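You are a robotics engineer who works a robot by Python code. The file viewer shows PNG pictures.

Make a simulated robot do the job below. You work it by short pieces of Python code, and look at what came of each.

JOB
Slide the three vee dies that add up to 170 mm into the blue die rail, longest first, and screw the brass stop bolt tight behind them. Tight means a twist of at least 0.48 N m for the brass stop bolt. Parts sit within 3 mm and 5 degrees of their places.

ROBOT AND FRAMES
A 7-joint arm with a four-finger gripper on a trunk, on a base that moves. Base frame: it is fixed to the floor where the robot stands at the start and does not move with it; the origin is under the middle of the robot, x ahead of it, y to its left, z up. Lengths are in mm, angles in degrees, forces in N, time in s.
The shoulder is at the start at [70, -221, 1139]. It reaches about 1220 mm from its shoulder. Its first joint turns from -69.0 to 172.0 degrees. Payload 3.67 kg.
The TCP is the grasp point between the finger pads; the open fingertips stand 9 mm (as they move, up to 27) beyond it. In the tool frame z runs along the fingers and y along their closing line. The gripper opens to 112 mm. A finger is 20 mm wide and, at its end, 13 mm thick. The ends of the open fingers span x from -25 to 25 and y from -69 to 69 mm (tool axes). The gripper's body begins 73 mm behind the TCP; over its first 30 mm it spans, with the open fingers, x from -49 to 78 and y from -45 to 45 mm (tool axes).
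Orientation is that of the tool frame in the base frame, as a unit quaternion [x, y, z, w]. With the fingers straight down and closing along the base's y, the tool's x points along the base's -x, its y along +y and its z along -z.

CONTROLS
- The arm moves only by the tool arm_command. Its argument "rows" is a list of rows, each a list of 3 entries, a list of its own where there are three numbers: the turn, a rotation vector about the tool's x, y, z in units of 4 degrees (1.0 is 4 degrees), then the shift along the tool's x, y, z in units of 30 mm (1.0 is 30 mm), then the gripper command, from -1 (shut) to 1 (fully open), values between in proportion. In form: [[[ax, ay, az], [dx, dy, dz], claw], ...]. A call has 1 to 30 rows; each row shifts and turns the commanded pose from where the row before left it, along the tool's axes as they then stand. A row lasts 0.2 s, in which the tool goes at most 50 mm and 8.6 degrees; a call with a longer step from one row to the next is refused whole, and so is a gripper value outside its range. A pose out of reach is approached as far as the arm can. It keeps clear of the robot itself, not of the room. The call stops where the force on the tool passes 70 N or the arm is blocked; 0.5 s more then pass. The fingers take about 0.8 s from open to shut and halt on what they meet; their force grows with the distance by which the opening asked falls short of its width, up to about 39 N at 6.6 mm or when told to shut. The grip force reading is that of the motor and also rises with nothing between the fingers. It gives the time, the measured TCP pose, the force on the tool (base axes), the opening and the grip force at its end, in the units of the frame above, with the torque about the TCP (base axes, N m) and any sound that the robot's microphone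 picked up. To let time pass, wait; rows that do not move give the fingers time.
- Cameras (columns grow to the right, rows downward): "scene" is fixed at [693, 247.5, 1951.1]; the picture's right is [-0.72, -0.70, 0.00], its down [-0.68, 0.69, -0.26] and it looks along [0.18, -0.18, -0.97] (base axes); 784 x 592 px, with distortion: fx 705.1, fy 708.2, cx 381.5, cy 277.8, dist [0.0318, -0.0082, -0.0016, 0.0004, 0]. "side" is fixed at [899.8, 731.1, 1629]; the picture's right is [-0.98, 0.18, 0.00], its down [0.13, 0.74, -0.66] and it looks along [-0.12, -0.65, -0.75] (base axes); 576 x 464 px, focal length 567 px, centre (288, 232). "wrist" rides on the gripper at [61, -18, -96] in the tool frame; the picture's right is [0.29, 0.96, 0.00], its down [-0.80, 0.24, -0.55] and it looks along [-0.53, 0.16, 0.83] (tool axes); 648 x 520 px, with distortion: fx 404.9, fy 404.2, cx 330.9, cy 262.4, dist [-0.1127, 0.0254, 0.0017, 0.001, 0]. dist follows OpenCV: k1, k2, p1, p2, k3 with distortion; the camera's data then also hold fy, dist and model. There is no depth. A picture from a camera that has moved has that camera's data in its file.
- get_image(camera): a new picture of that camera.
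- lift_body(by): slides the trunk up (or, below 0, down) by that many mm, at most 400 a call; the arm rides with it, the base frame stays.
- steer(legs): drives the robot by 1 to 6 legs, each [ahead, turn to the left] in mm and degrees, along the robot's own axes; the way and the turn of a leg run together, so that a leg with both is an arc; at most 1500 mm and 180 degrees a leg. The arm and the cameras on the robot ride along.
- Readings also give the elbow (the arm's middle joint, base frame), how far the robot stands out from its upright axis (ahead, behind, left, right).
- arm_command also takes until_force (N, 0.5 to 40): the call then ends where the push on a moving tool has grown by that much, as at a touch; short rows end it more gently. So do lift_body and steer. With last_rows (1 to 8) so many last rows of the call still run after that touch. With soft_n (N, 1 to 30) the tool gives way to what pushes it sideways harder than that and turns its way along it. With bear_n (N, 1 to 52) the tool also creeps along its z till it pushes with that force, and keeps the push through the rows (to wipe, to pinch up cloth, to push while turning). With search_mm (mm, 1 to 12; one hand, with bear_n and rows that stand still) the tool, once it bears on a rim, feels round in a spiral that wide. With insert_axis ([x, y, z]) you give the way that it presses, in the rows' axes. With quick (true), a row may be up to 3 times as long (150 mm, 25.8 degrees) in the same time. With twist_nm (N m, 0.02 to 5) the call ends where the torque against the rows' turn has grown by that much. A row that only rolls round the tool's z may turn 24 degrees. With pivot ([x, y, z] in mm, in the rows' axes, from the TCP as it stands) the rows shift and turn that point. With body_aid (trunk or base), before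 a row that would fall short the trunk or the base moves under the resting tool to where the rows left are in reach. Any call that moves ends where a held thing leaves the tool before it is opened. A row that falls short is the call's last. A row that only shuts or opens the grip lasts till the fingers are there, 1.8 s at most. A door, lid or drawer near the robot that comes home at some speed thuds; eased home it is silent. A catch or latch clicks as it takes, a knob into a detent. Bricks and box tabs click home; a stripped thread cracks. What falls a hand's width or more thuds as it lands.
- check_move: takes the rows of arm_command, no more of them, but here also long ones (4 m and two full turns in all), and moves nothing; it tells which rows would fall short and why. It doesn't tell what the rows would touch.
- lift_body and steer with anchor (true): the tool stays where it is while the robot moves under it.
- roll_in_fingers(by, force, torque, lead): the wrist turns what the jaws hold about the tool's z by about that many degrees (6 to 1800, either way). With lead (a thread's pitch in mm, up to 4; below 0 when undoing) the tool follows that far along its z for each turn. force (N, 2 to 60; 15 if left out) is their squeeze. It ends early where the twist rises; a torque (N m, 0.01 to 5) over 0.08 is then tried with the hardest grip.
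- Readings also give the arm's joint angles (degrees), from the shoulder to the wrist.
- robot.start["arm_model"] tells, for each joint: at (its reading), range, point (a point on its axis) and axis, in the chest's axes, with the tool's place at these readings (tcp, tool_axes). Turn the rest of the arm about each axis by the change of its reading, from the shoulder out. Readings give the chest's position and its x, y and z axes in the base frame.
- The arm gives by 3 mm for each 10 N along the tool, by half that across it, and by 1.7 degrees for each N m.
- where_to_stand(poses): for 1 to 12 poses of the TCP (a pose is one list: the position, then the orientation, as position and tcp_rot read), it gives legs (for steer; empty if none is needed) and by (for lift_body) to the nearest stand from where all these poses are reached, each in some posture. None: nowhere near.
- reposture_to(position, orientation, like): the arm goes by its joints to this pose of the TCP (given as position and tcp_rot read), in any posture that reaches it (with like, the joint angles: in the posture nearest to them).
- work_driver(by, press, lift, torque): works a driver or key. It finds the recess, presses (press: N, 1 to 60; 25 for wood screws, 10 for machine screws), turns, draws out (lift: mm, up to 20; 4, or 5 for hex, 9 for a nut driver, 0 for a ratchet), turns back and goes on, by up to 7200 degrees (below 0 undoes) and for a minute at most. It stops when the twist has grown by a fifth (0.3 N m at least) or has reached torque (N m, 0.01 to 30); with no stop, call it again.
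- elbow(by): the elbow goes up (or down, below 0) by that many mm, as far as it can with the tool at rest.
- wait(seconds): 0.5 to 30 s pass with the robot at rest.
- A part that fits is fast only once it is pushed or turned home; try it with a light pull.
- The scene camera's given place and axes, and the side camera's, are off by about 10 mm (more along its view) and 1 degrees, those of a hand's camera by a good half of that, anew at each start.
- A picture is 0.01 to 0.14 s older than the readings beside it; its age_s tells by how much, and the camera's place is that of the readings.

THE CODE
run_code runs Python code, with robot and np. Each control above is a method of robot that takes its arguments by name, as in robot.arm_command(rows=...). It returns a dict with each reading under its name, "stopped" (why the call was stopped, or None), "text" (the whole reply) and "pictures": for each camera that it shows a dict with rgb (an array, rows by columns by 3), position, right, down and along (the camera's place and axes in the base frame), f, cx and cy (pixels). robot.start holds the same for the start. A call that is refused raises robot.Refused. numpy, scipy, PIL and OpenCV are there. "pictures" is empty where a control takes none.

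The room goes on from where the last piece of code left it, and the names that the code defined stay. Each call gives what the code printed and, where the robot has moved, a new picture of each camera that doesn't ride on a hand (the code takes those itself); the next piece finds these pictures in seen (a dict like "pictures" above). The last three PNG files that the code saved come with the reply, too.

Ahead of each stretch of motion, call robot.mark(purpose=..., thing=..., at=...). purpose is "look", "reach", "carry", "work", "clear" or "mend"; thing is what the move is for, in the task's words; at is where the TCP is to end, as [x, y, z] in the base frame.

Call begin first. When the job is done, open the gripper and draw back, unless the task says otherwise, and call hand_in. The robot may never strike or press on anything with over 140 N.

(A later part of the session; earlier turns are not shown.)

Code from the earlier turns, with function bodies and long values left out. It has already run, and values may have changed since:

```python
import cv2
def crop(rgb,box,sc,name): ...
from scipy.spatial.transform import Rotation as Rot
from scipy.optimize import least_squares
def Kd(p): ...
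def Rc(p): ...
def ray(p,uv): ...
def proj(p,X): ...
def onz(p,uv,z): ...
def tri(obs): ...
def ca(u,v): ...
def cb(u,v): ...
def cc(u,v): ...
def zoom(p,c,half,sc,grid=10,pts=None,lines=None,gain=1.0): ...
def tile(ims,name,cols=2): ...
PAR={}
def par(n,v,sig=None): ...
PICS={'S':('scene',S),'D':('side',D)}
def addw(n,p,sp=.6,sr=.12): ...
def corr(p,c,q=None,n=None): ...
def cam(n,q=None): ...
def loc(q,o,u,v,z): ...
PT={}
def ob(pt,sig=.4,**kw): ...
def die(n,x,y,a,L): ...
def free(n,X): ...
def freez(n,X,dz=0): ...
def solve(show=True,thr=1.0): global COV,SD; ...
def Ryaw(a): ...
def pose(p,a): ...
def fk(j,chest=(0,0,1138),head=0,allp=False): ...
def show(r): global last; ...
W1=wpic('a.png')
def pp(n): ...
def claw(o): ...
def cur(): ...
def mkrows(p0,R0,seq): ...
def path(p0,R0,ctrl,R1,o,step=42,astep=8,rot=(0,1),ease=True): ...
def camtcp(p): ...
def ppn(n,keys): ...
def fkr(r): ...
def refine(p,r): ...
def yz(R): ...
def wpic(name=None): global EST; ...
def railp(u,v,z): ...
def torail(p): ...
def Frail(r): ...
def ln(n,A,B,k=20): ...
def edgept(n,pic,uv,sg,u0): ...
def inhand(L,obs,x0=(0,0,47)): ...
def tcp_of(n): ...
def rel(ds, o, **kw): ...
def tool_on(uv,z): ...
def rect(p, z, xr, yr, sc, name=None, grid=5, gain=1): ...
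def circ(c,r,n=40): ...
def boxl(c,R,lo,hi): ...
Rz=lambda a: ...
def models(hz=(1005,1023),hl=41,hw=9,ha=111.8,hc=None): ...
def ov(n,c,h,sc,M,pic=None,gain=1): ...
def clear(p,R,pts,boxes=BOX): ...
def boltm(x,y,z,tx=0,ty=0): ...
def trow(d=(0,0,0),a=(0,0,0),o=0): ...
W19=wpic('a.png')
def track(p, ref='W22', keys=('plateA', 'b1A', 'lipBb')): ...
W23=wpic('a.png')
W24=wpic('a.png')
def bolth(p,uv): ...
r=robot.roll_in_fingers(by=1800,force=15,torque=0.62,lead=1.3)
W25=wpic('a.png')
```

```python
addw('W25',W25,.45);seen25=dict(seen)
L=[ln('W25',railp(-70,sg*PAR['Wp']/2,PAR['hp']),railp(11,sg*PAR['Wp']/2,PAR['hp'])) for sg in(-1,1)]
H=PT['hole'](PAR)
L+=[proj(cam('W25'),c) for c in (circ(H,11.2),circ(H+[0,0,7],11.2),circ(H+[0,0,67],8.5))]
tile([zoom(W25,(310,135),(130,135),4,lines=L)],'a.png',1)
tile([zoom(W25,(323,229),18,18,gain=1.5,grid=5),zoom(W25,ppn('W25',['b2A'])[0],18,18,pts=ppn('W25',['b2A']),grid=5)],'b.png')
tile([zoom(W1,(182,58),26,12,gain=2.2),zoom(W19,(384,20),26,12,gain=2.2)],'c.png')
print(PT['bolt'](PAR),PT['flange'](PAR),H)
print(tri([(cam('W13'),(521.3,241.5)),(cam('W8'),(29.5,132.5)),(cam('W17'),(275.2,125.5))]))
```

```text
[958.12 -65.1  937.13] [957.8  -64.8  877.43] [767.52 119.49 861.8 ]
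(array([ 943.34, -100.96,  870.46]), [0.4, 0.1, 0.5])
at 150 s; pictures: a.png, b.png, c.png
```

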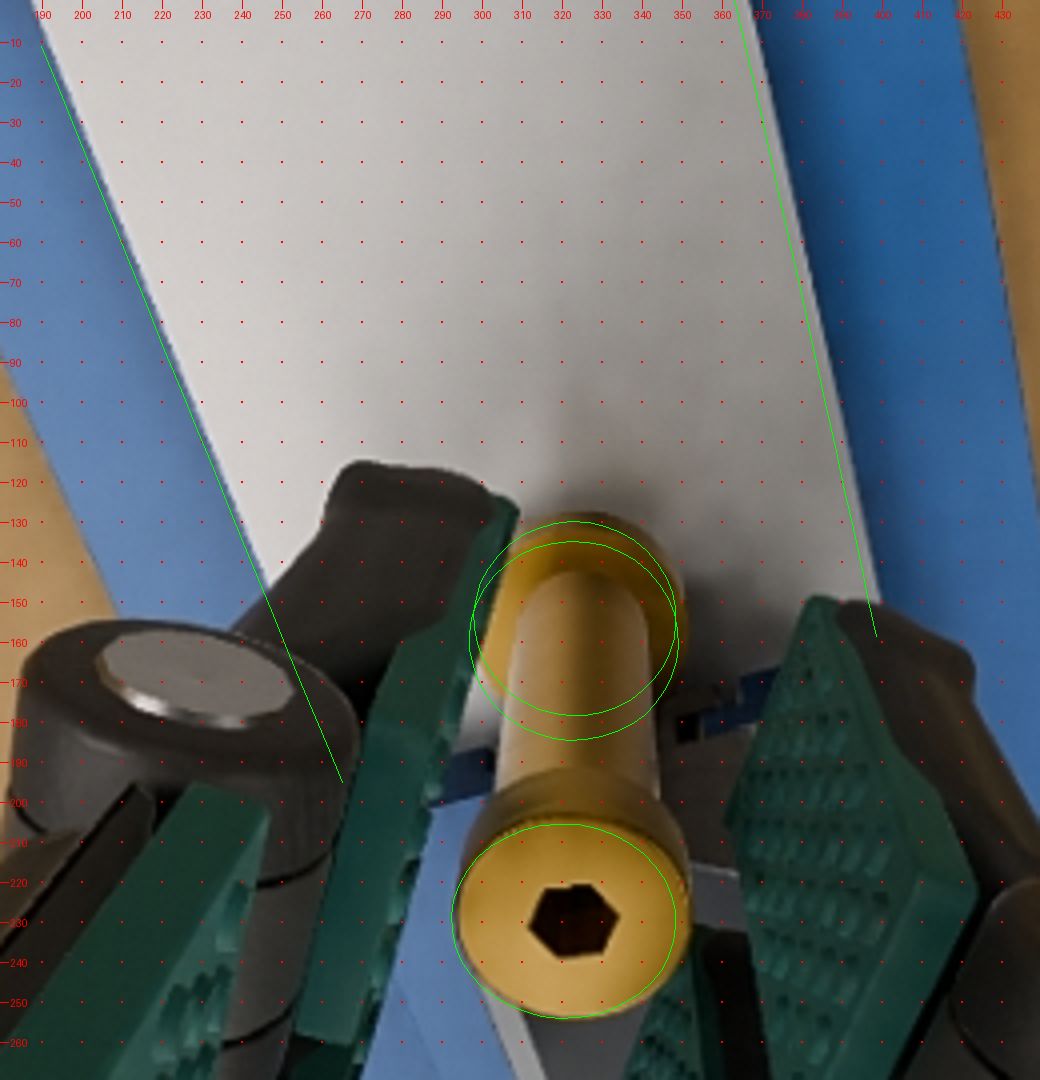

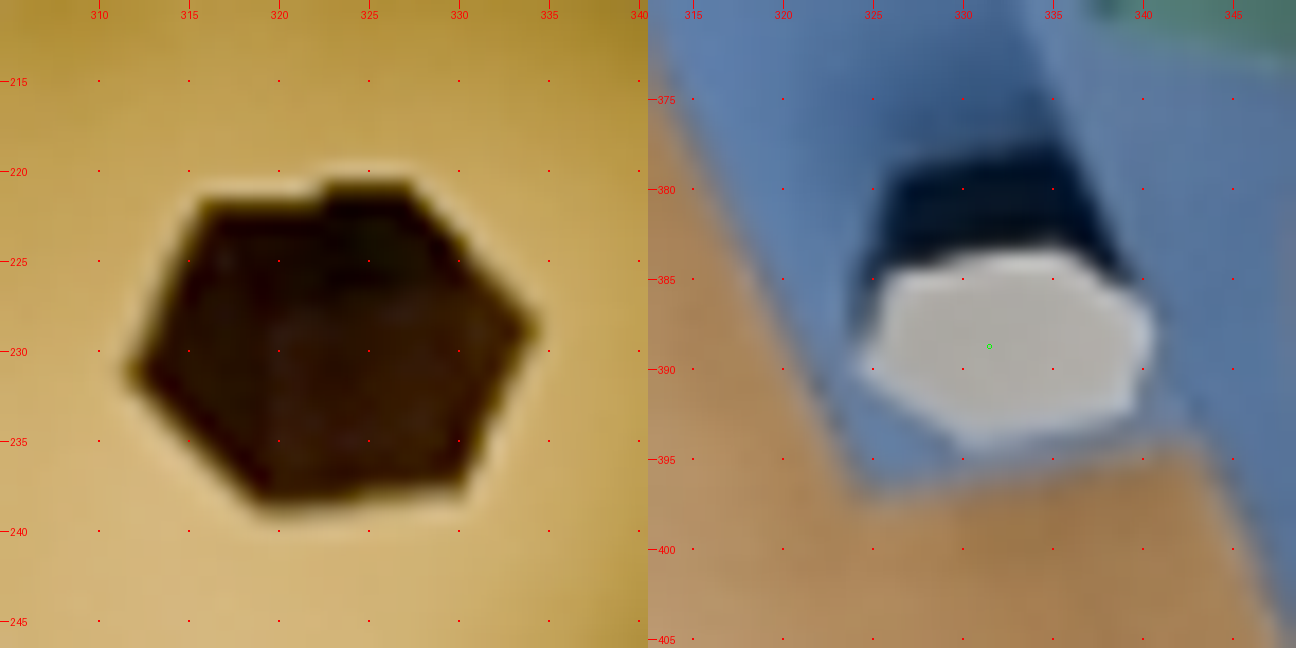

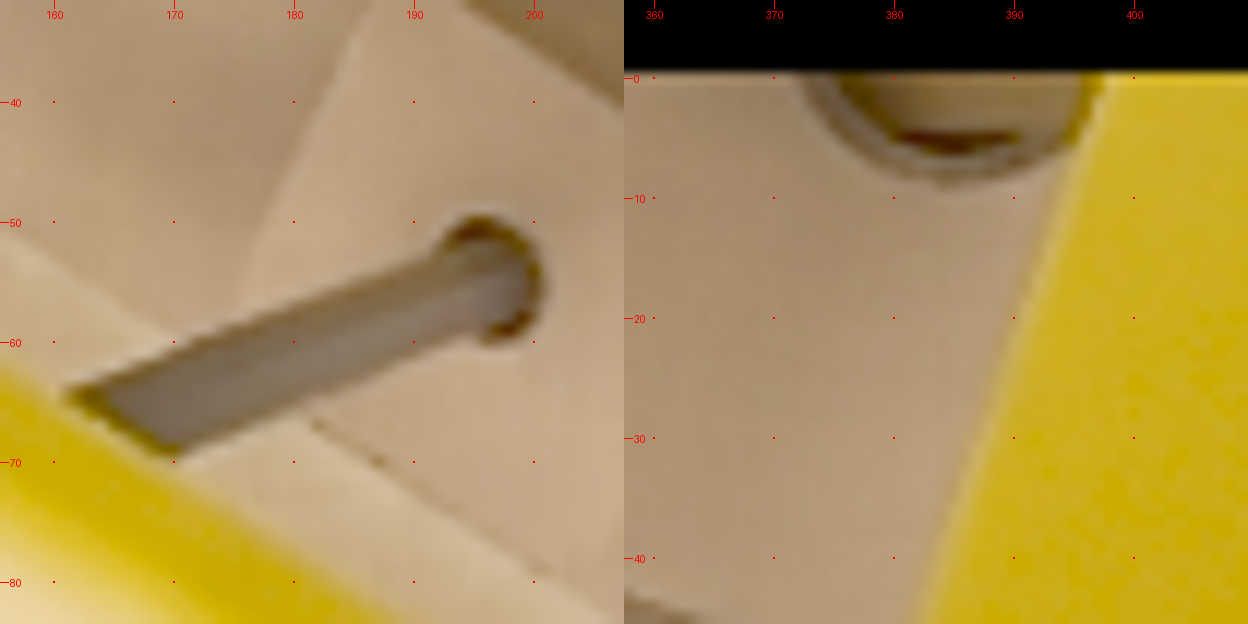

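```python
def hexang(c,uvs,z):
    X=np.array([onz(c,uv,z) for uv in uvs]);m=X.mean(0);d=X-m
    a=np.degrees(np.angle(np.exp(6j*np.arctan2(d[:,1],d[:,0])).sum()))/6;print('centre',m,'r',np.linalg.norm(d,axis=1).mean().round(2),'corner angle',round(a%60,1));return a
a_sock=hexang(cam('W25'),[(311.3,231.1),(315.8,221.6),(327.3,220.5),(334.6,228.8),(330.2,237.8),(318.9,239.1)],H[2]+67)
KH=PT['keyhole'](PAR);print(KH)
hp_=np.array([[x,y,z] for x in np.linspace(-40,40,21) for y in(-8,0,8) for z in(1005,1013,1021)])@Rz(111.8).T+[*KH[:2],0]
Rk=Ryaw(291.8);p0=EST[0];hov=np.array([KH[0],KH[1],1068.])
seq=path(*EST,[p0+[0,0,50],p0+[0,0,150],hov+[0,0,30],hov],Rk,40,step=38,rot=(.2,.9))
print([min(clear(p,R,hp_)) for p,R,o in seq])
ck=robot.check_move(rows=mkrows(*EST,seq+[(hov-[0,0,48],Rk,40)]))['text'];print(ck);assert ck.startswith('every')
robot.mark(purpose='reach',thing='hex key for the brass stop bolt',at=[float(KH[0]),float(KH[1]),1022.])
r=robot.arm_command(rows=mkrows(*EST,seq));show(r);print(r['joint angles'])
W26=wpic('a.png');addw('W26',W26,.45)
M=boxl([*KH[:2],0],Rz(111.8),(-40,-8,1004),(40,8,1020))
tile([ov('W26',(330,170),(120,150),3.5,M)],'b.png',1)
```

```text
centre [766.77 119.14 928.8 ] r 3.54 corner angle 12.8
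[933.79  -3.78 904.31]
[115.7, 116.3, 116.5, 112.5, 92.5, 68.8, 51.1, 47.3, 44.7, 34.3, 20.0]
every row is in reach
t 153.0 stop: None | p [935.1, -6.1, 1068.5] yaw -68.40 z [-0.16 -0.03] F [0.3, 0.0, -0.9] T [0.02, 0.01, 0.01] open 40.4 gf 0.1 {"joints allow a turn about the tool's z of": [330.0, -100.0]}
[166.0, 31.0, -17.4, 107.6, -30.9, -52.3, -78.3]
  est [ 933.91   -5.23 1067.59] (-68.2, array([-0.04, -0.17]))
at 153 s; pictures: scene, side, a.png, b.png
```

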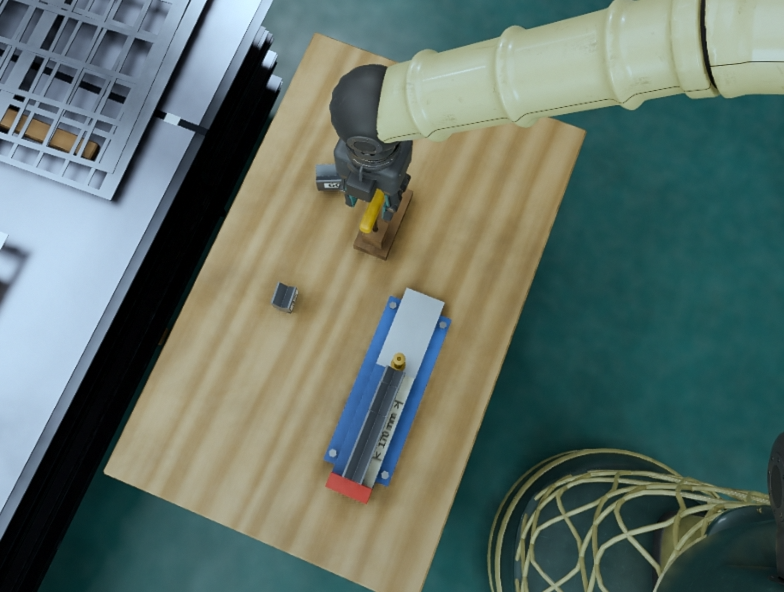

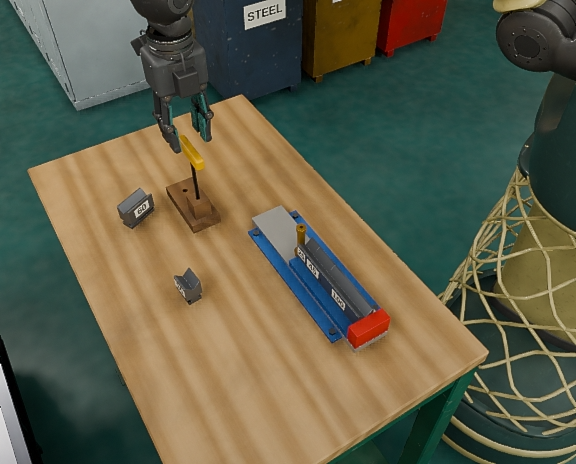

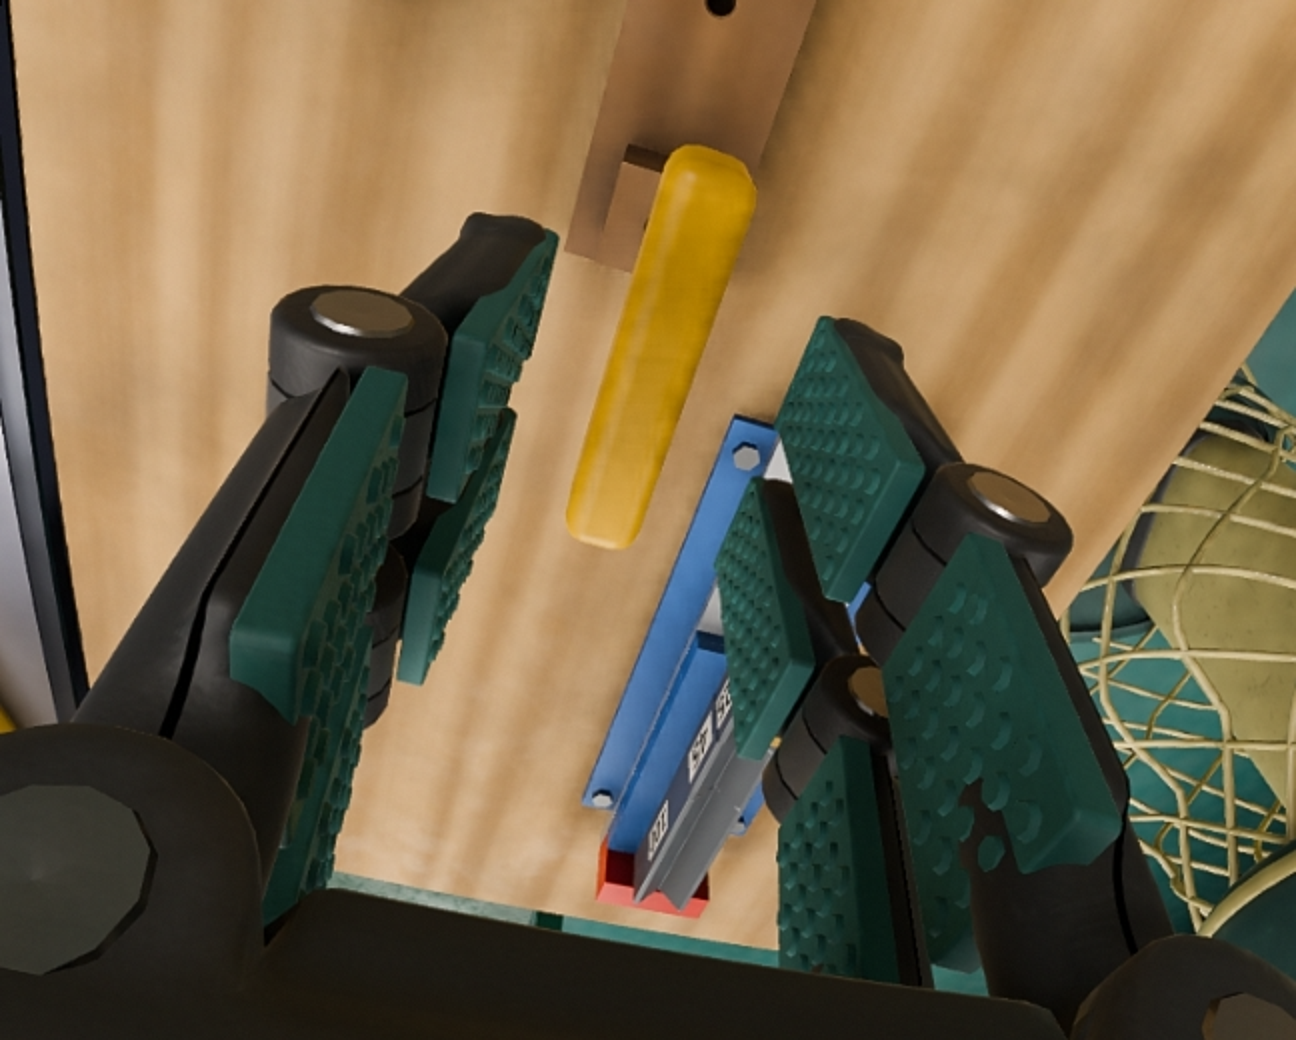

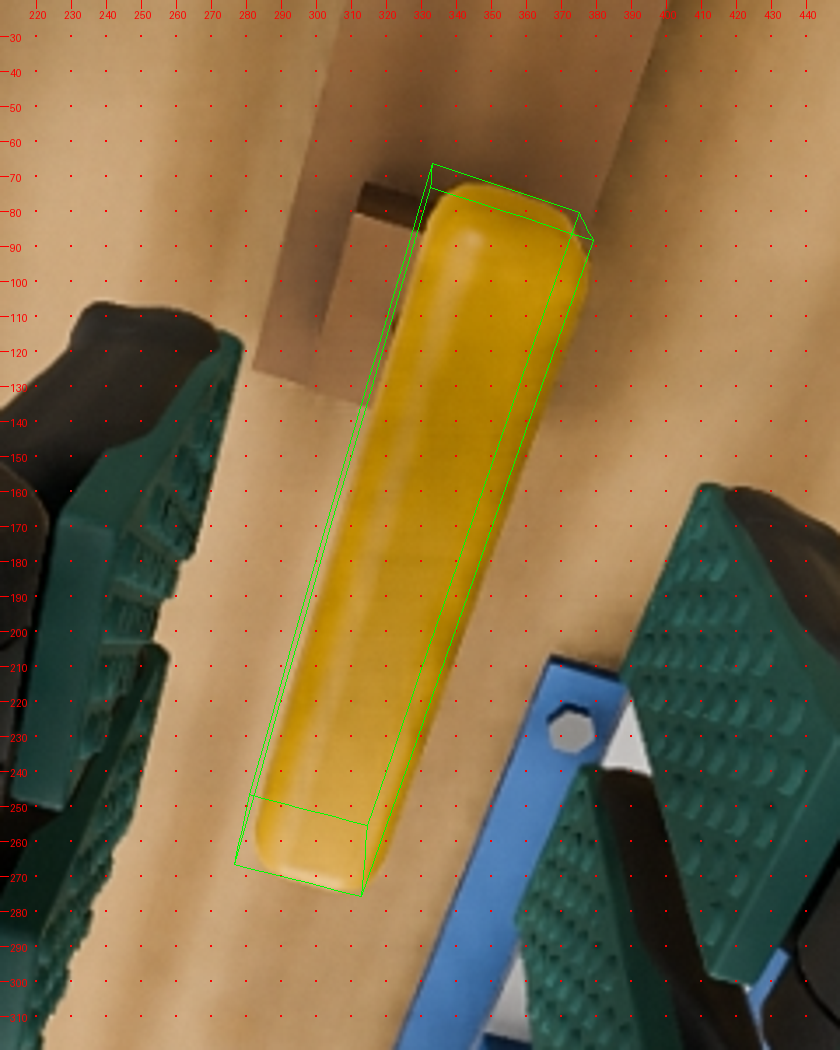

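```python
seen26=dict(seen)
def ycont(p,box=None,smin=None):
    rgb=p['rgb'].astype(np.float32);hsv=cv2.cvtColor(rgb/255,cv2.COLOR_RGB2HSV)
    return hsv
def hsdf(X,dims):
    q=np.abs(X)-(np.array(dims[:3])-dims[3]);return np.linalg.norm(np.maximum(q,0),axis=-1)+np.minimum(q.max(-1),0)-dims[3]
def rays(c,uv):
    K,d=Kd(c);x=cv2.undistortPointsIter(np.array(uv,float).reshape(-1,1,2),K,d,None,None,(3,50,1e-9))[:,0]
    r=np.c_[x,np.ones(len(x))]@Rc(c);return r/np.linalg.norm(r,axis=1)[:,None]
from scipy.spatial import ConvexHull
from scipy.ndimage import map_coordinates,gaussian_filter
sph=Rot.random(600,random_state=1).apply([0,0,1.])
def outline(c,ctr,R,dims,n=90):
    P=np.vstack([np.array([a,b,e])*(np.array(dims[:3])-dims[3])+sph*dims[3] for a in(-1,1) for b in(-1,1) for e in(-1,1)])@R.T+ctr
    uv=proj(c,P);h=uv[ConvexHull(uv).vertices];h=np.r_[h,h[:1]];L=np.r_[0,np.cumsum(np.linalg.norm(np.diff(h,axis=0),axis=1))]
    t=np.linspace(0,L[-1],n,endpoint=False);f=lambda t:np.c_[np.interp(t%L[-1],L,h[:,0]),np.interp(t%L[-1],L,h[:,1])]
    d=f(t+1)-f(t-1);d/=np.linalg.norm(d,axis=1)[:,None];return f(t),np.c_[d[:,1],-d[:,0]]
def snap(p,uv,nn,w=6):
    im=gaussian_filter(p['rgb'].astype(float),(.7,.7,0));ss=np.arange(-w,w+.01,.25);out=[]
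    for a,n in zip(uv,nn):
        X=a+ss[:,None]*n
        if X.min()<1 or X[:,0].max()>646 or X[:,1].max()>518: continue
        v=np.array([map_coordinates(im[...,k],[X[:,1],X[:,0]],order=1) for k in range(3)]);g=np.linalg.norm(v[:,4:]-v[:,:-4],axis=0)
        if g.max()>8: out.append(X[g.argmax()+2])
    return np.array(out)
def sil(c,uv,ctr,R,dims):
    r=rays(c,uv)@R;o=(c['position']-ctr)@R;t=np.linalg.norm(o)+np.linspace(-55,55,220)
    return hsdf(o+r[:,None]*t[None,:,None],dims).min(1)
ob('b1A',W26=(372.8,228.2),sig=.6);solve(False,9)
dims=[40,8,8,4.];ctr=np.array([*KH[:2],1012.]);ED={}
for n in('W26','W1'): ED[n]=snap(PICS[n][1],*outline(cam(n),ctr,Rz(111.8),dims),w=6 if n=='W26' else 3)
f=lambda x:np.concatenate([sil(cam(n),ED[n],x[:3],Rz(x[3]),x[4:])/(.2 if n=='W26' else .6) for n in ED]+[(x[4:]-[40,8,8,4])/1.])
o=least_squares(f,np.r_[ctr,111.8,dims],loss='cauchy',diff_step=1e-5);print(o.x);hk=o.x;dims=hk[4:]
tile([zoom(W26,(330,170),(120,120),3.5,pts=ED['W26'],lines=[outline(cam('W26'),hk[:3],Rz(hk[3]),dims)[0]])],'b.png',1)
T,R=tcp_of('W26');print(T,yz(R),R.T@(hk[:3]-T),PT['keyhole'](PAR))
```

```text
rms px 0.3
[ 933.05   -4.47 1014.68  111.9    39.57    7.88   10.87    5.17]
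[ 934.04   -5.35 1067.44] (-68.21, array([ 0.02, -0.12])) [-1.3   0.58 52.76] [933.82  -3.86 904.21]
at 153 s; pictures: b.png
```

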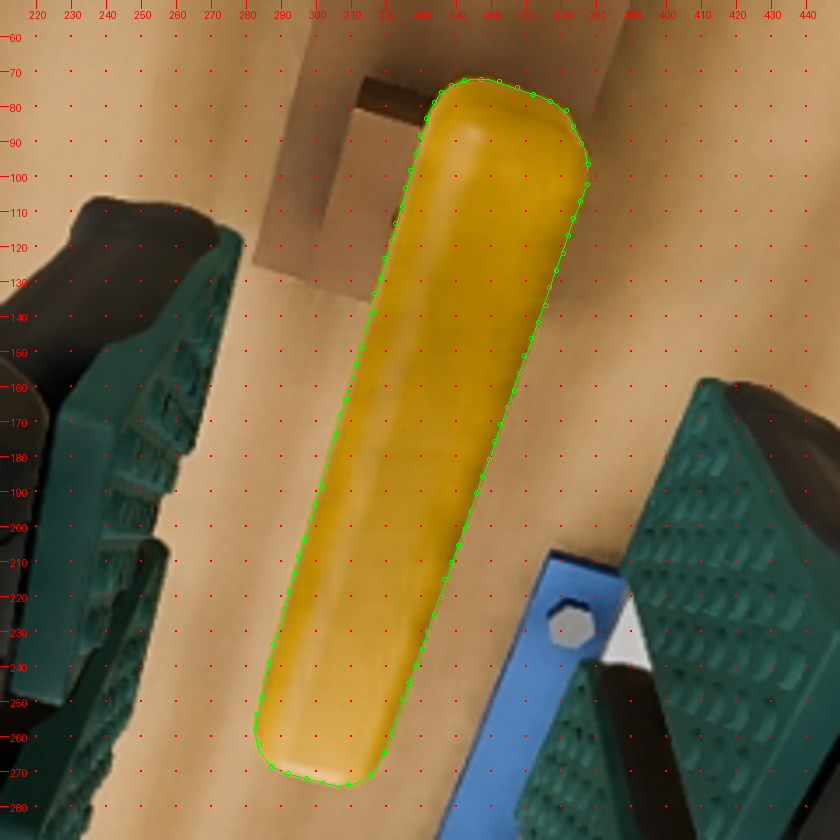

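```python
g=np.array([933.3,-4.3,1021.5]);Rk=Ryaw(291.9);E=(T,Rot.from_matrix(R))
seq=path(*E,[g+[0,0,25],g],Rk,40,step=18)+[(g,Rk,0)]
r=robot.arm_command(rows=mkrows(*E,seq));show(r);print(r['joint angles'])
W27=wpic('a.png');addw('W27',W27,.45);KEYHOME=EST
def keyinhand(p,x0=(0,0,7)):
    c=cam('T');uv,nn=outline(c,np.array(x0,float),np.eye(3),dims,140);e=snap(p,uv,nn,7)
    o=least_squares(lambda x:np.r_[sil(c,e,x[:3],Rot.from_rotvec(np.radians(x[3:])).as_matrix(),dims)/.15,x[3:]/1.],np.r_[x0,0,0,0]+1e-2,loss='cauchy')
    print('handle in tool',o.x);tile([zoom(p,(325,215),(120,160),3,pts=e,lines=[outline(c,o.x[:3],Rot.from_rotvec(np.radians(o.x[3:])).as_matrix(),dims)[0]])],'b.png',1);return o.x
kh=keyinhand(W27)
```

```text
t 154.7 stop: None | p [932.7, -2.9, 1021.2] yaw -68.40 z [0.29 0.22] F [-0.4, -0.9, -0.7] T [-0.01, -0.02, 0.01] open 15.6 gf 38.8 {"joints allow a turn about the tool's z of": [330.0, -120.0]}
[162.8, 31.8, -17.7, 109.4, -32.1, -46.8, -77.1]
  est [ 932.78   -3.15 1020.87] (-68.32, array([0.28, 0.13]))
handle in tool [ 1.74 -0.08  6.28 -3.1   2.38 -0.74]
at 155 s; pictures: scene, side, a.png, b.png
```

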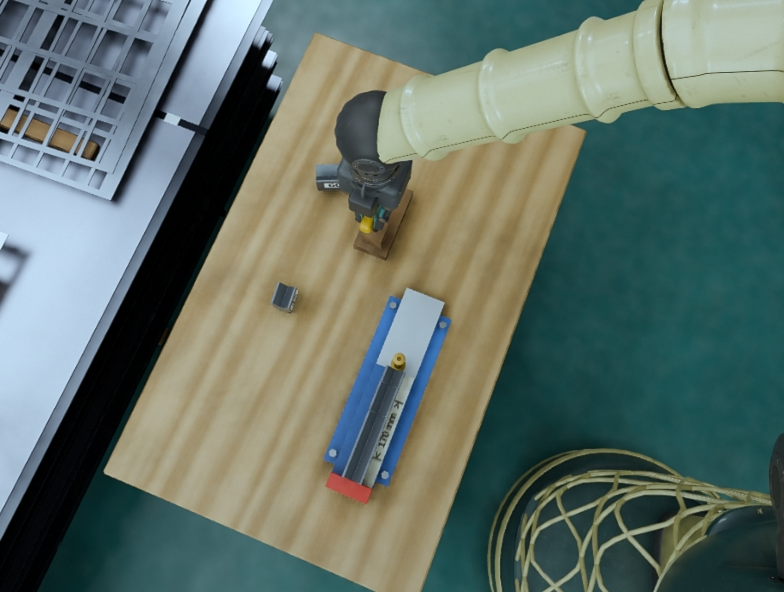

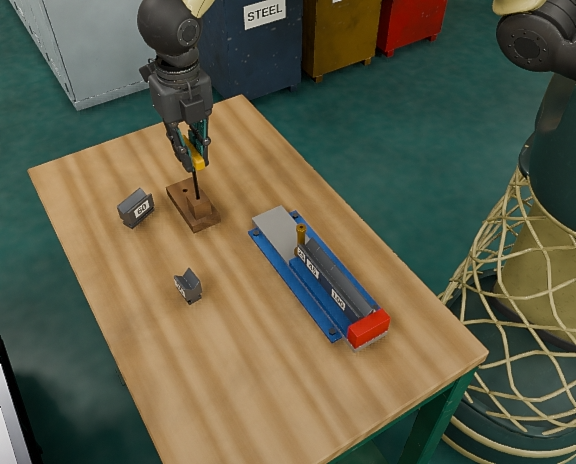

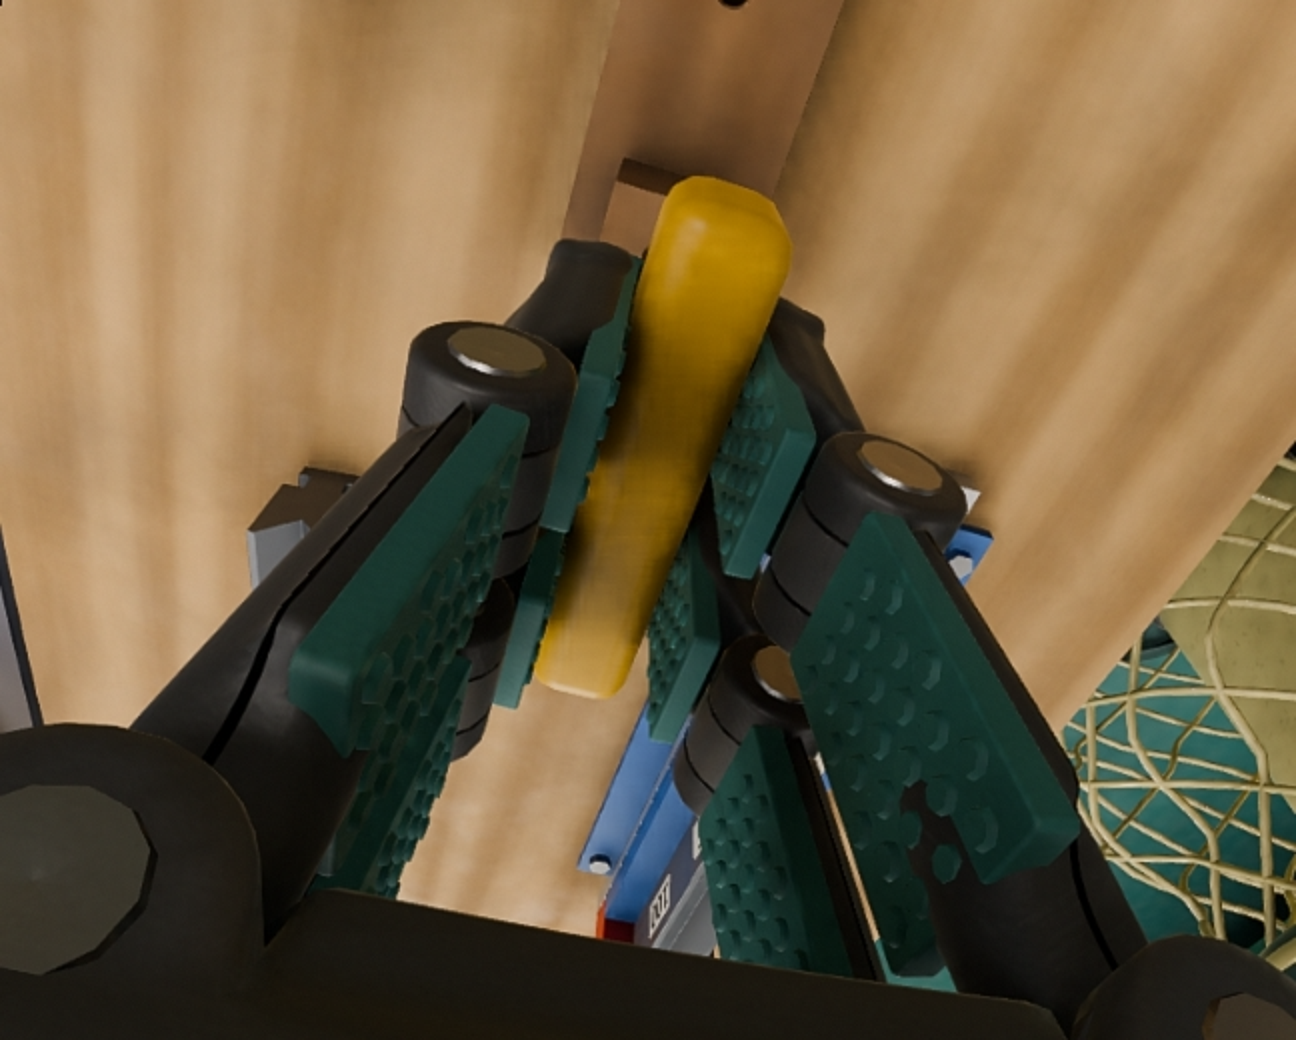

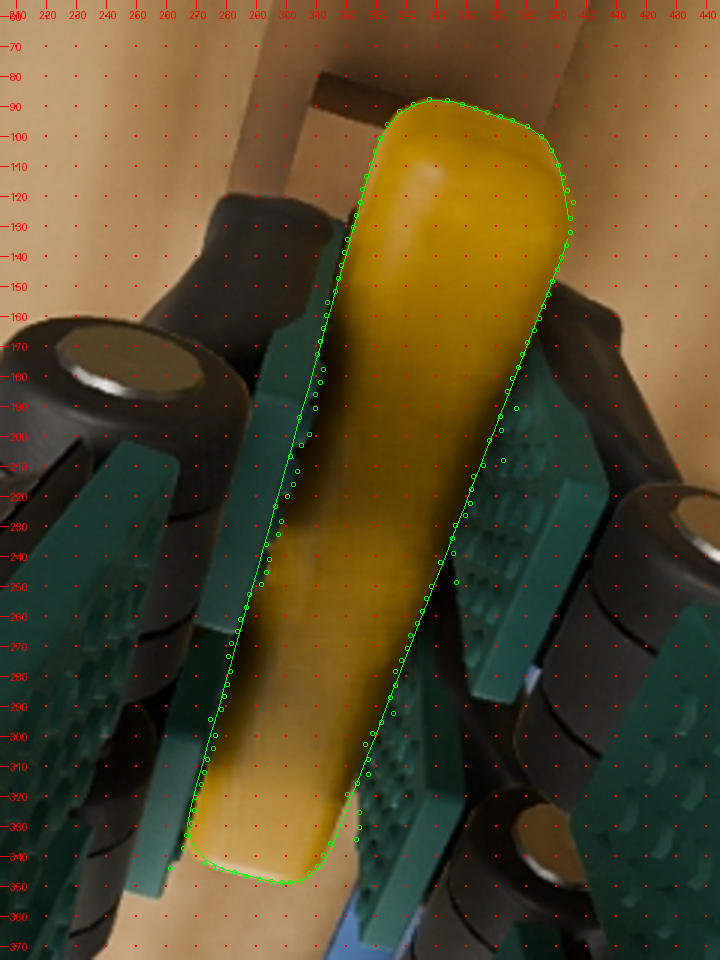

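```python
p0=EST[0];Rw=Ryaw(252.8);H=PT['hole'](PAR)
t=np.array([H[0],H[1],1108.])-Rw.apply([1.2,0,0])
s1=[(p0+[0,0,z],EST[1],0) for z in (8,24,42,62)]
seq=s1+path(s1[-1][0],EST[1],[p0+[0,0,100],t+[0,0,14],t],Rw,0,step=34,rot=(.1,.9))
ex=[(t-[0,0,30],Rw,0)]+[(t-[0,0,45],Ryaw(252.8-a),0) for a in (0,30,60,90,120)]
print(robot.check_move(rows=mkrows(*EST,seq+ex))['text'])
```

```text
every row is in reach
at 155 s; pictures: scene, side
```

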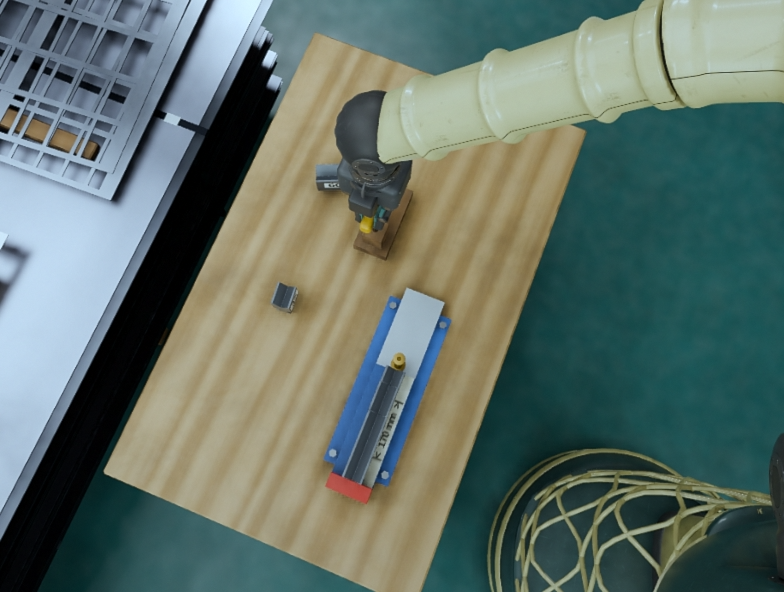

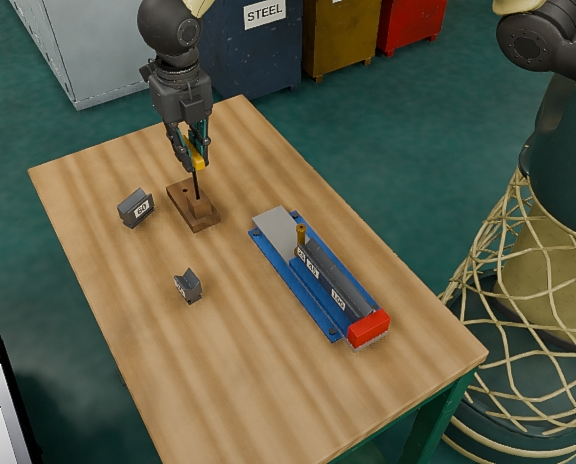

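```python
robot.mark(purpose='carry',thing='hex key for the brass stop bolt',at=[float(t[0]),float(t[1]),1080.])
r=robot.arm_command(rows=mkrows(*EST,seq));show(r);print(r['joint angles'],r['chest position'])
W28=wpic('a.png');addw('W28',W28,.45);print(torail(EST[0]))
sd=robot.get_image(camera='side')['pictures']['side']
ax=[EST[0]+EST[1].apply([1.2,0,L]) for L in range(100,171,10)]
tile([zoom(sd,(300,205),36,10,pts=proj(cam('D'),ax),gain=1.4),zoom(W28,(330,120),36,10,gain=1.4,pts=proj(cam('W28'),ax+[H+[0,0,67]]))],'b.png')
print(np.abs(W28['rgb'][90:150,340:400].astype(int)-W27['rgb'][90:150,340:400]).mean())
```

```text
t 157.6 stop: None | p [767.8, 118.9, 1109.0] yaw -106.83 z [-0.07  0.09] F [0.2, -0.1, 0.2] T [0.0, -0.01, -0.03] open 15.6 gf 38.7 {"joints allow a turn about the tool's z of": [80.0, -120.0]}
[169.3, 4.2, -14.9, 123.3, -1.8, -45.3, -47.3] [110.5, 38.5, 1138.0]
  est [ 767.94  118.73 1108.09] (-106.92, array([-0.09, -0.01]))
[ -0.78  -0.09 257.68]
18.772037037037038
at 158 s; pictures: scene, side, a.png, b.png
```

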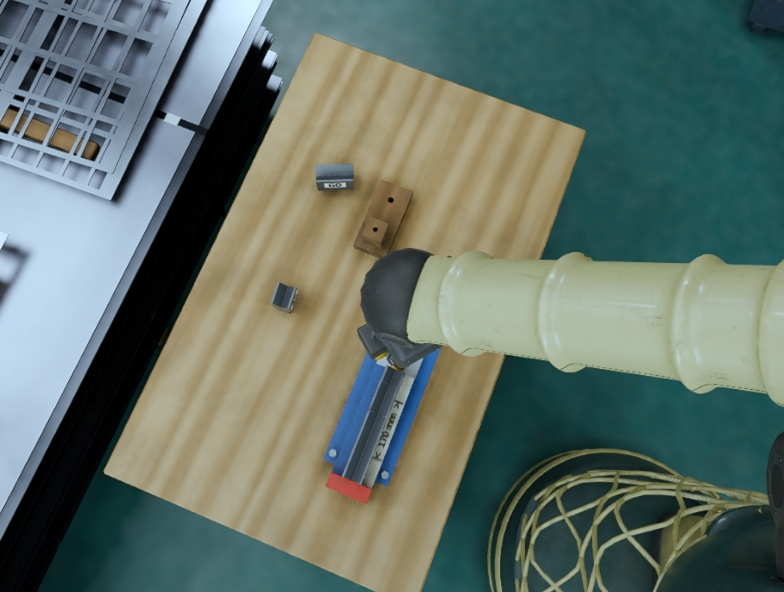

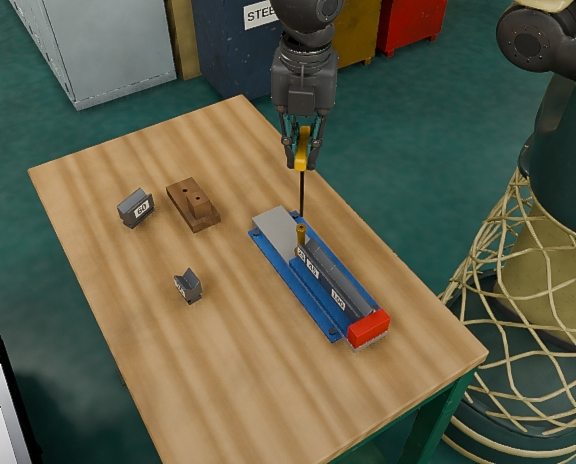

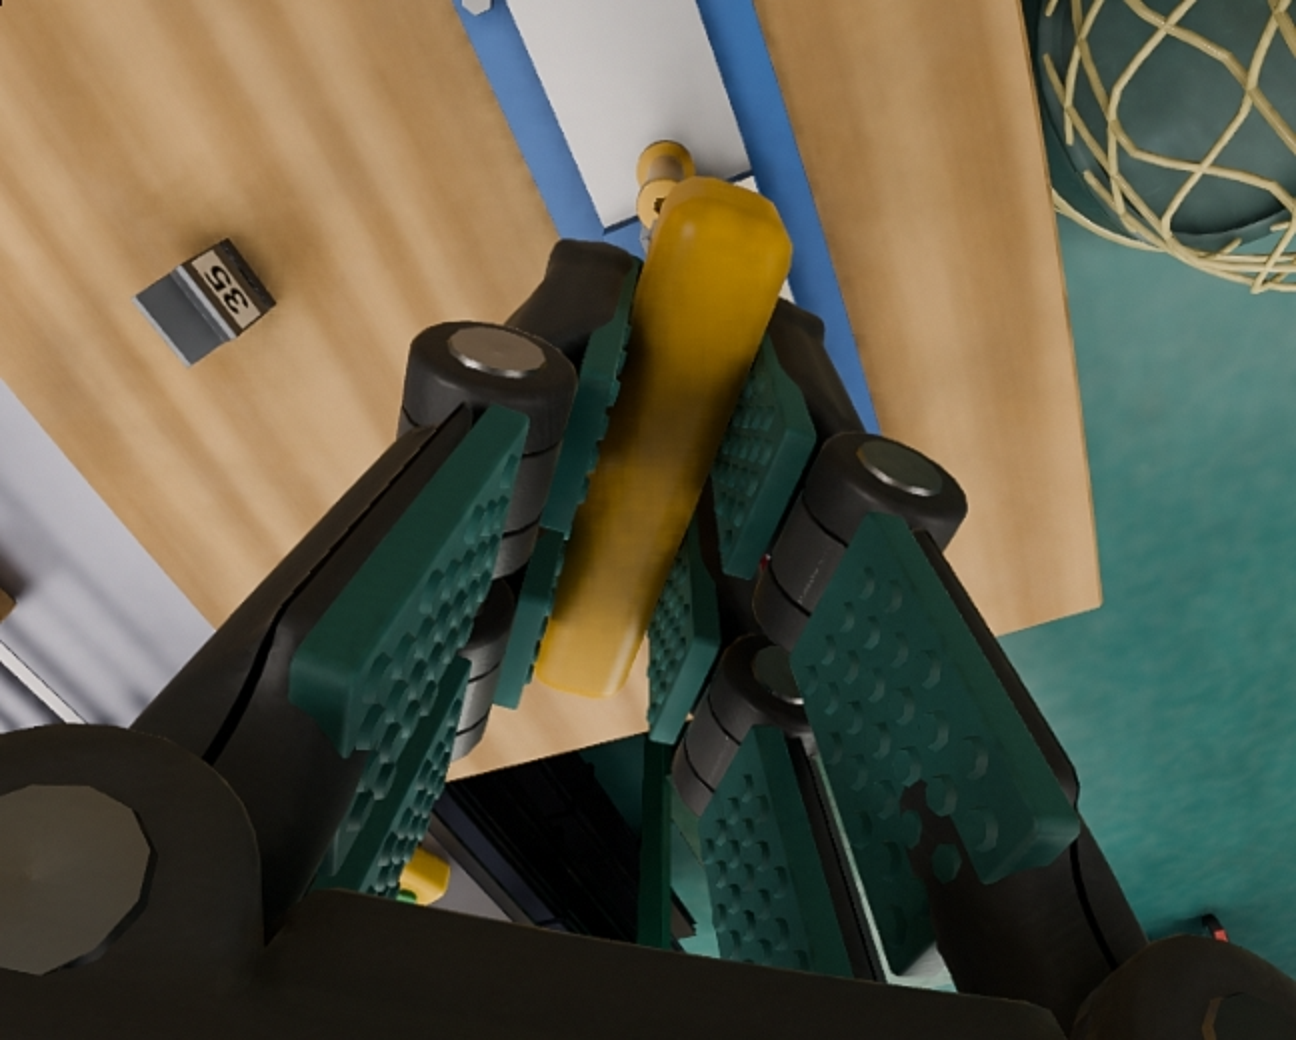

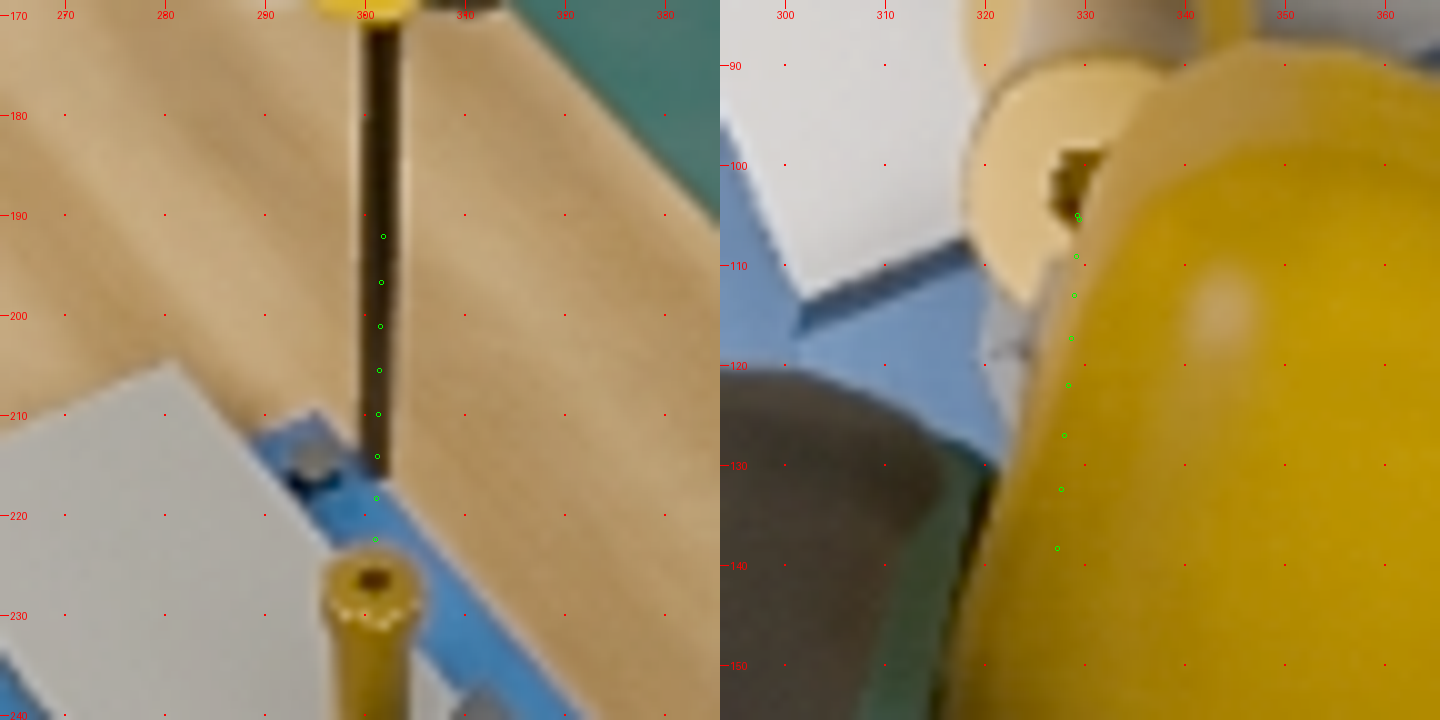

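```python
def hexl(c,r,a0): a=np.radians(a0+np.arange(7)*60);return np.array(c)+np.c_[r*np.cos(a),r*np.sin(a),0*a]
sk=tool_on((331.6,102.6),179.3);print(sk)
ims=[]
for a0 in (0,30):
    M=[hexl(sk,3.54,0),circ(sk,9),hexl([1.6,0,152.5],3.3,a0)]
    ims.append(ov('T',(330,108),22,14,M,W28,1.2))
ims.append(zoom(W28,(330,108),22,14,gain=1.,grid=5));ims.append(zoom(W27,(330,108),22,14,gain=1.5,grid=5))
tile(ims,'a.png')
tile([zoom(sd,(301,218),16,20,gain=1.3,grid=5,pts=proj(cam('D'),[H+[0,0,67]]))],'b.png',1)
```

```text
[  1.01   0.92 179.3 ]
at 158 s; pictures: a.png, b.png
```

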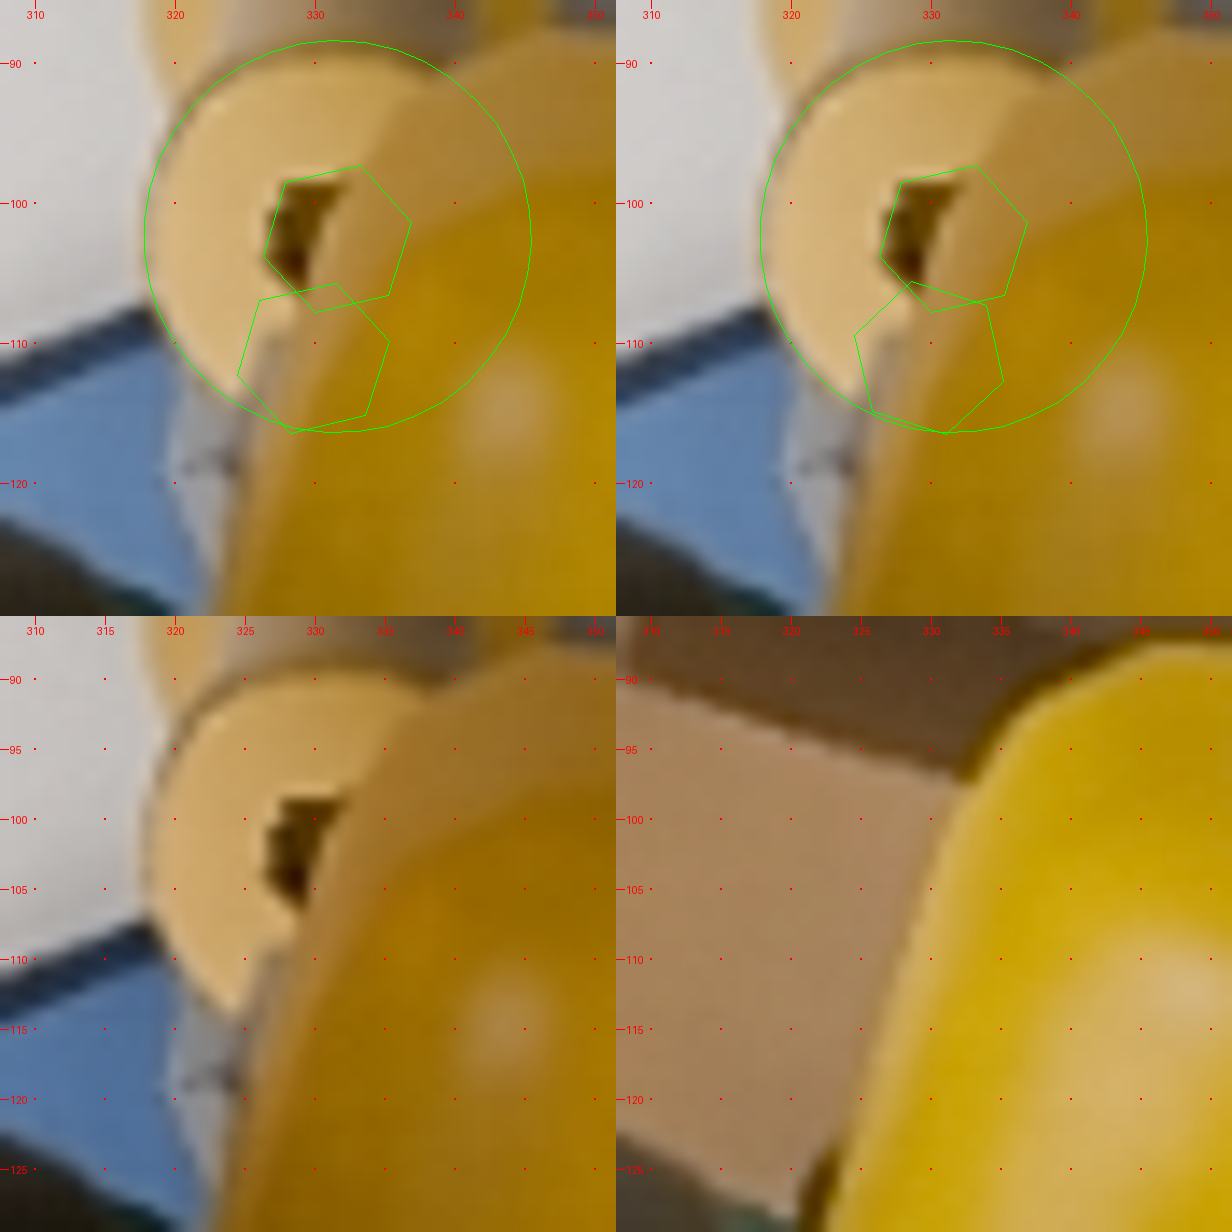

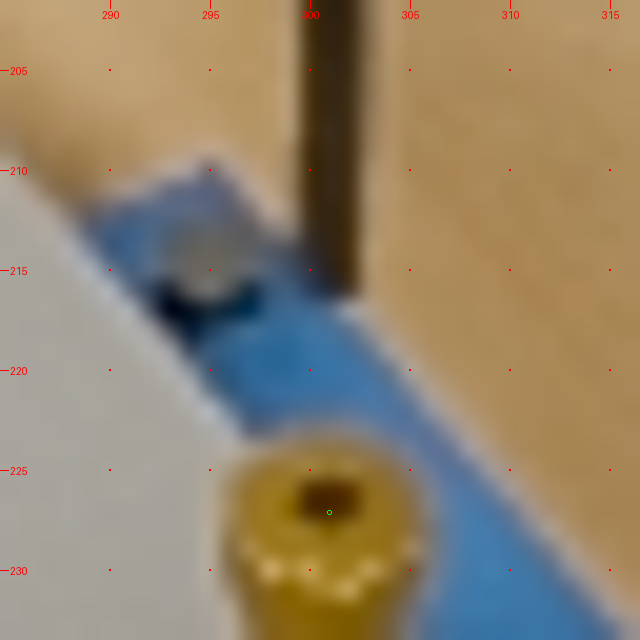

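```python
r=robot.arm_command(rows=[trow((.2,.4,9)),trow((.1,.2,9)),trow((0,0,5))]);show(r);print(r['joint angles'])
W29=wpic();print(torail(EST[0]))
sd=robot.get_image(camera='side')['pictures']['side']
zs=EST[0][2]-H[2]-67
tile([ov('T',(330,112),22,14,[hexl([.5,.2,zs],3.54,0),circ([.5,.2,zs],9)],W29),zoom(sd,(301,222),15,20,gain=1.3,grid=5)],'a.png')
```

```text
t 158.5 stop: None | p [768.0, 118.8, 1086.5] yaw -106.83 z [0.02 0.16] F [-0.4, -0.4, 0.6] T [-0.03, -0.03, 0.0] open 15.6 gf 39.1 {"joints allow a turn about the tool's z of": [80.0, -140.0]}
[167.8, 4.8, -14.8, 124.6, -2.0, -42.4, -47.3]
  est [ 766.77  118.5  1086.13] (-106.83, array([-0.07,  0.03]))
[ -0.56   1.08 235.71]
at 159 s; pictures: scene, side, a.png
```

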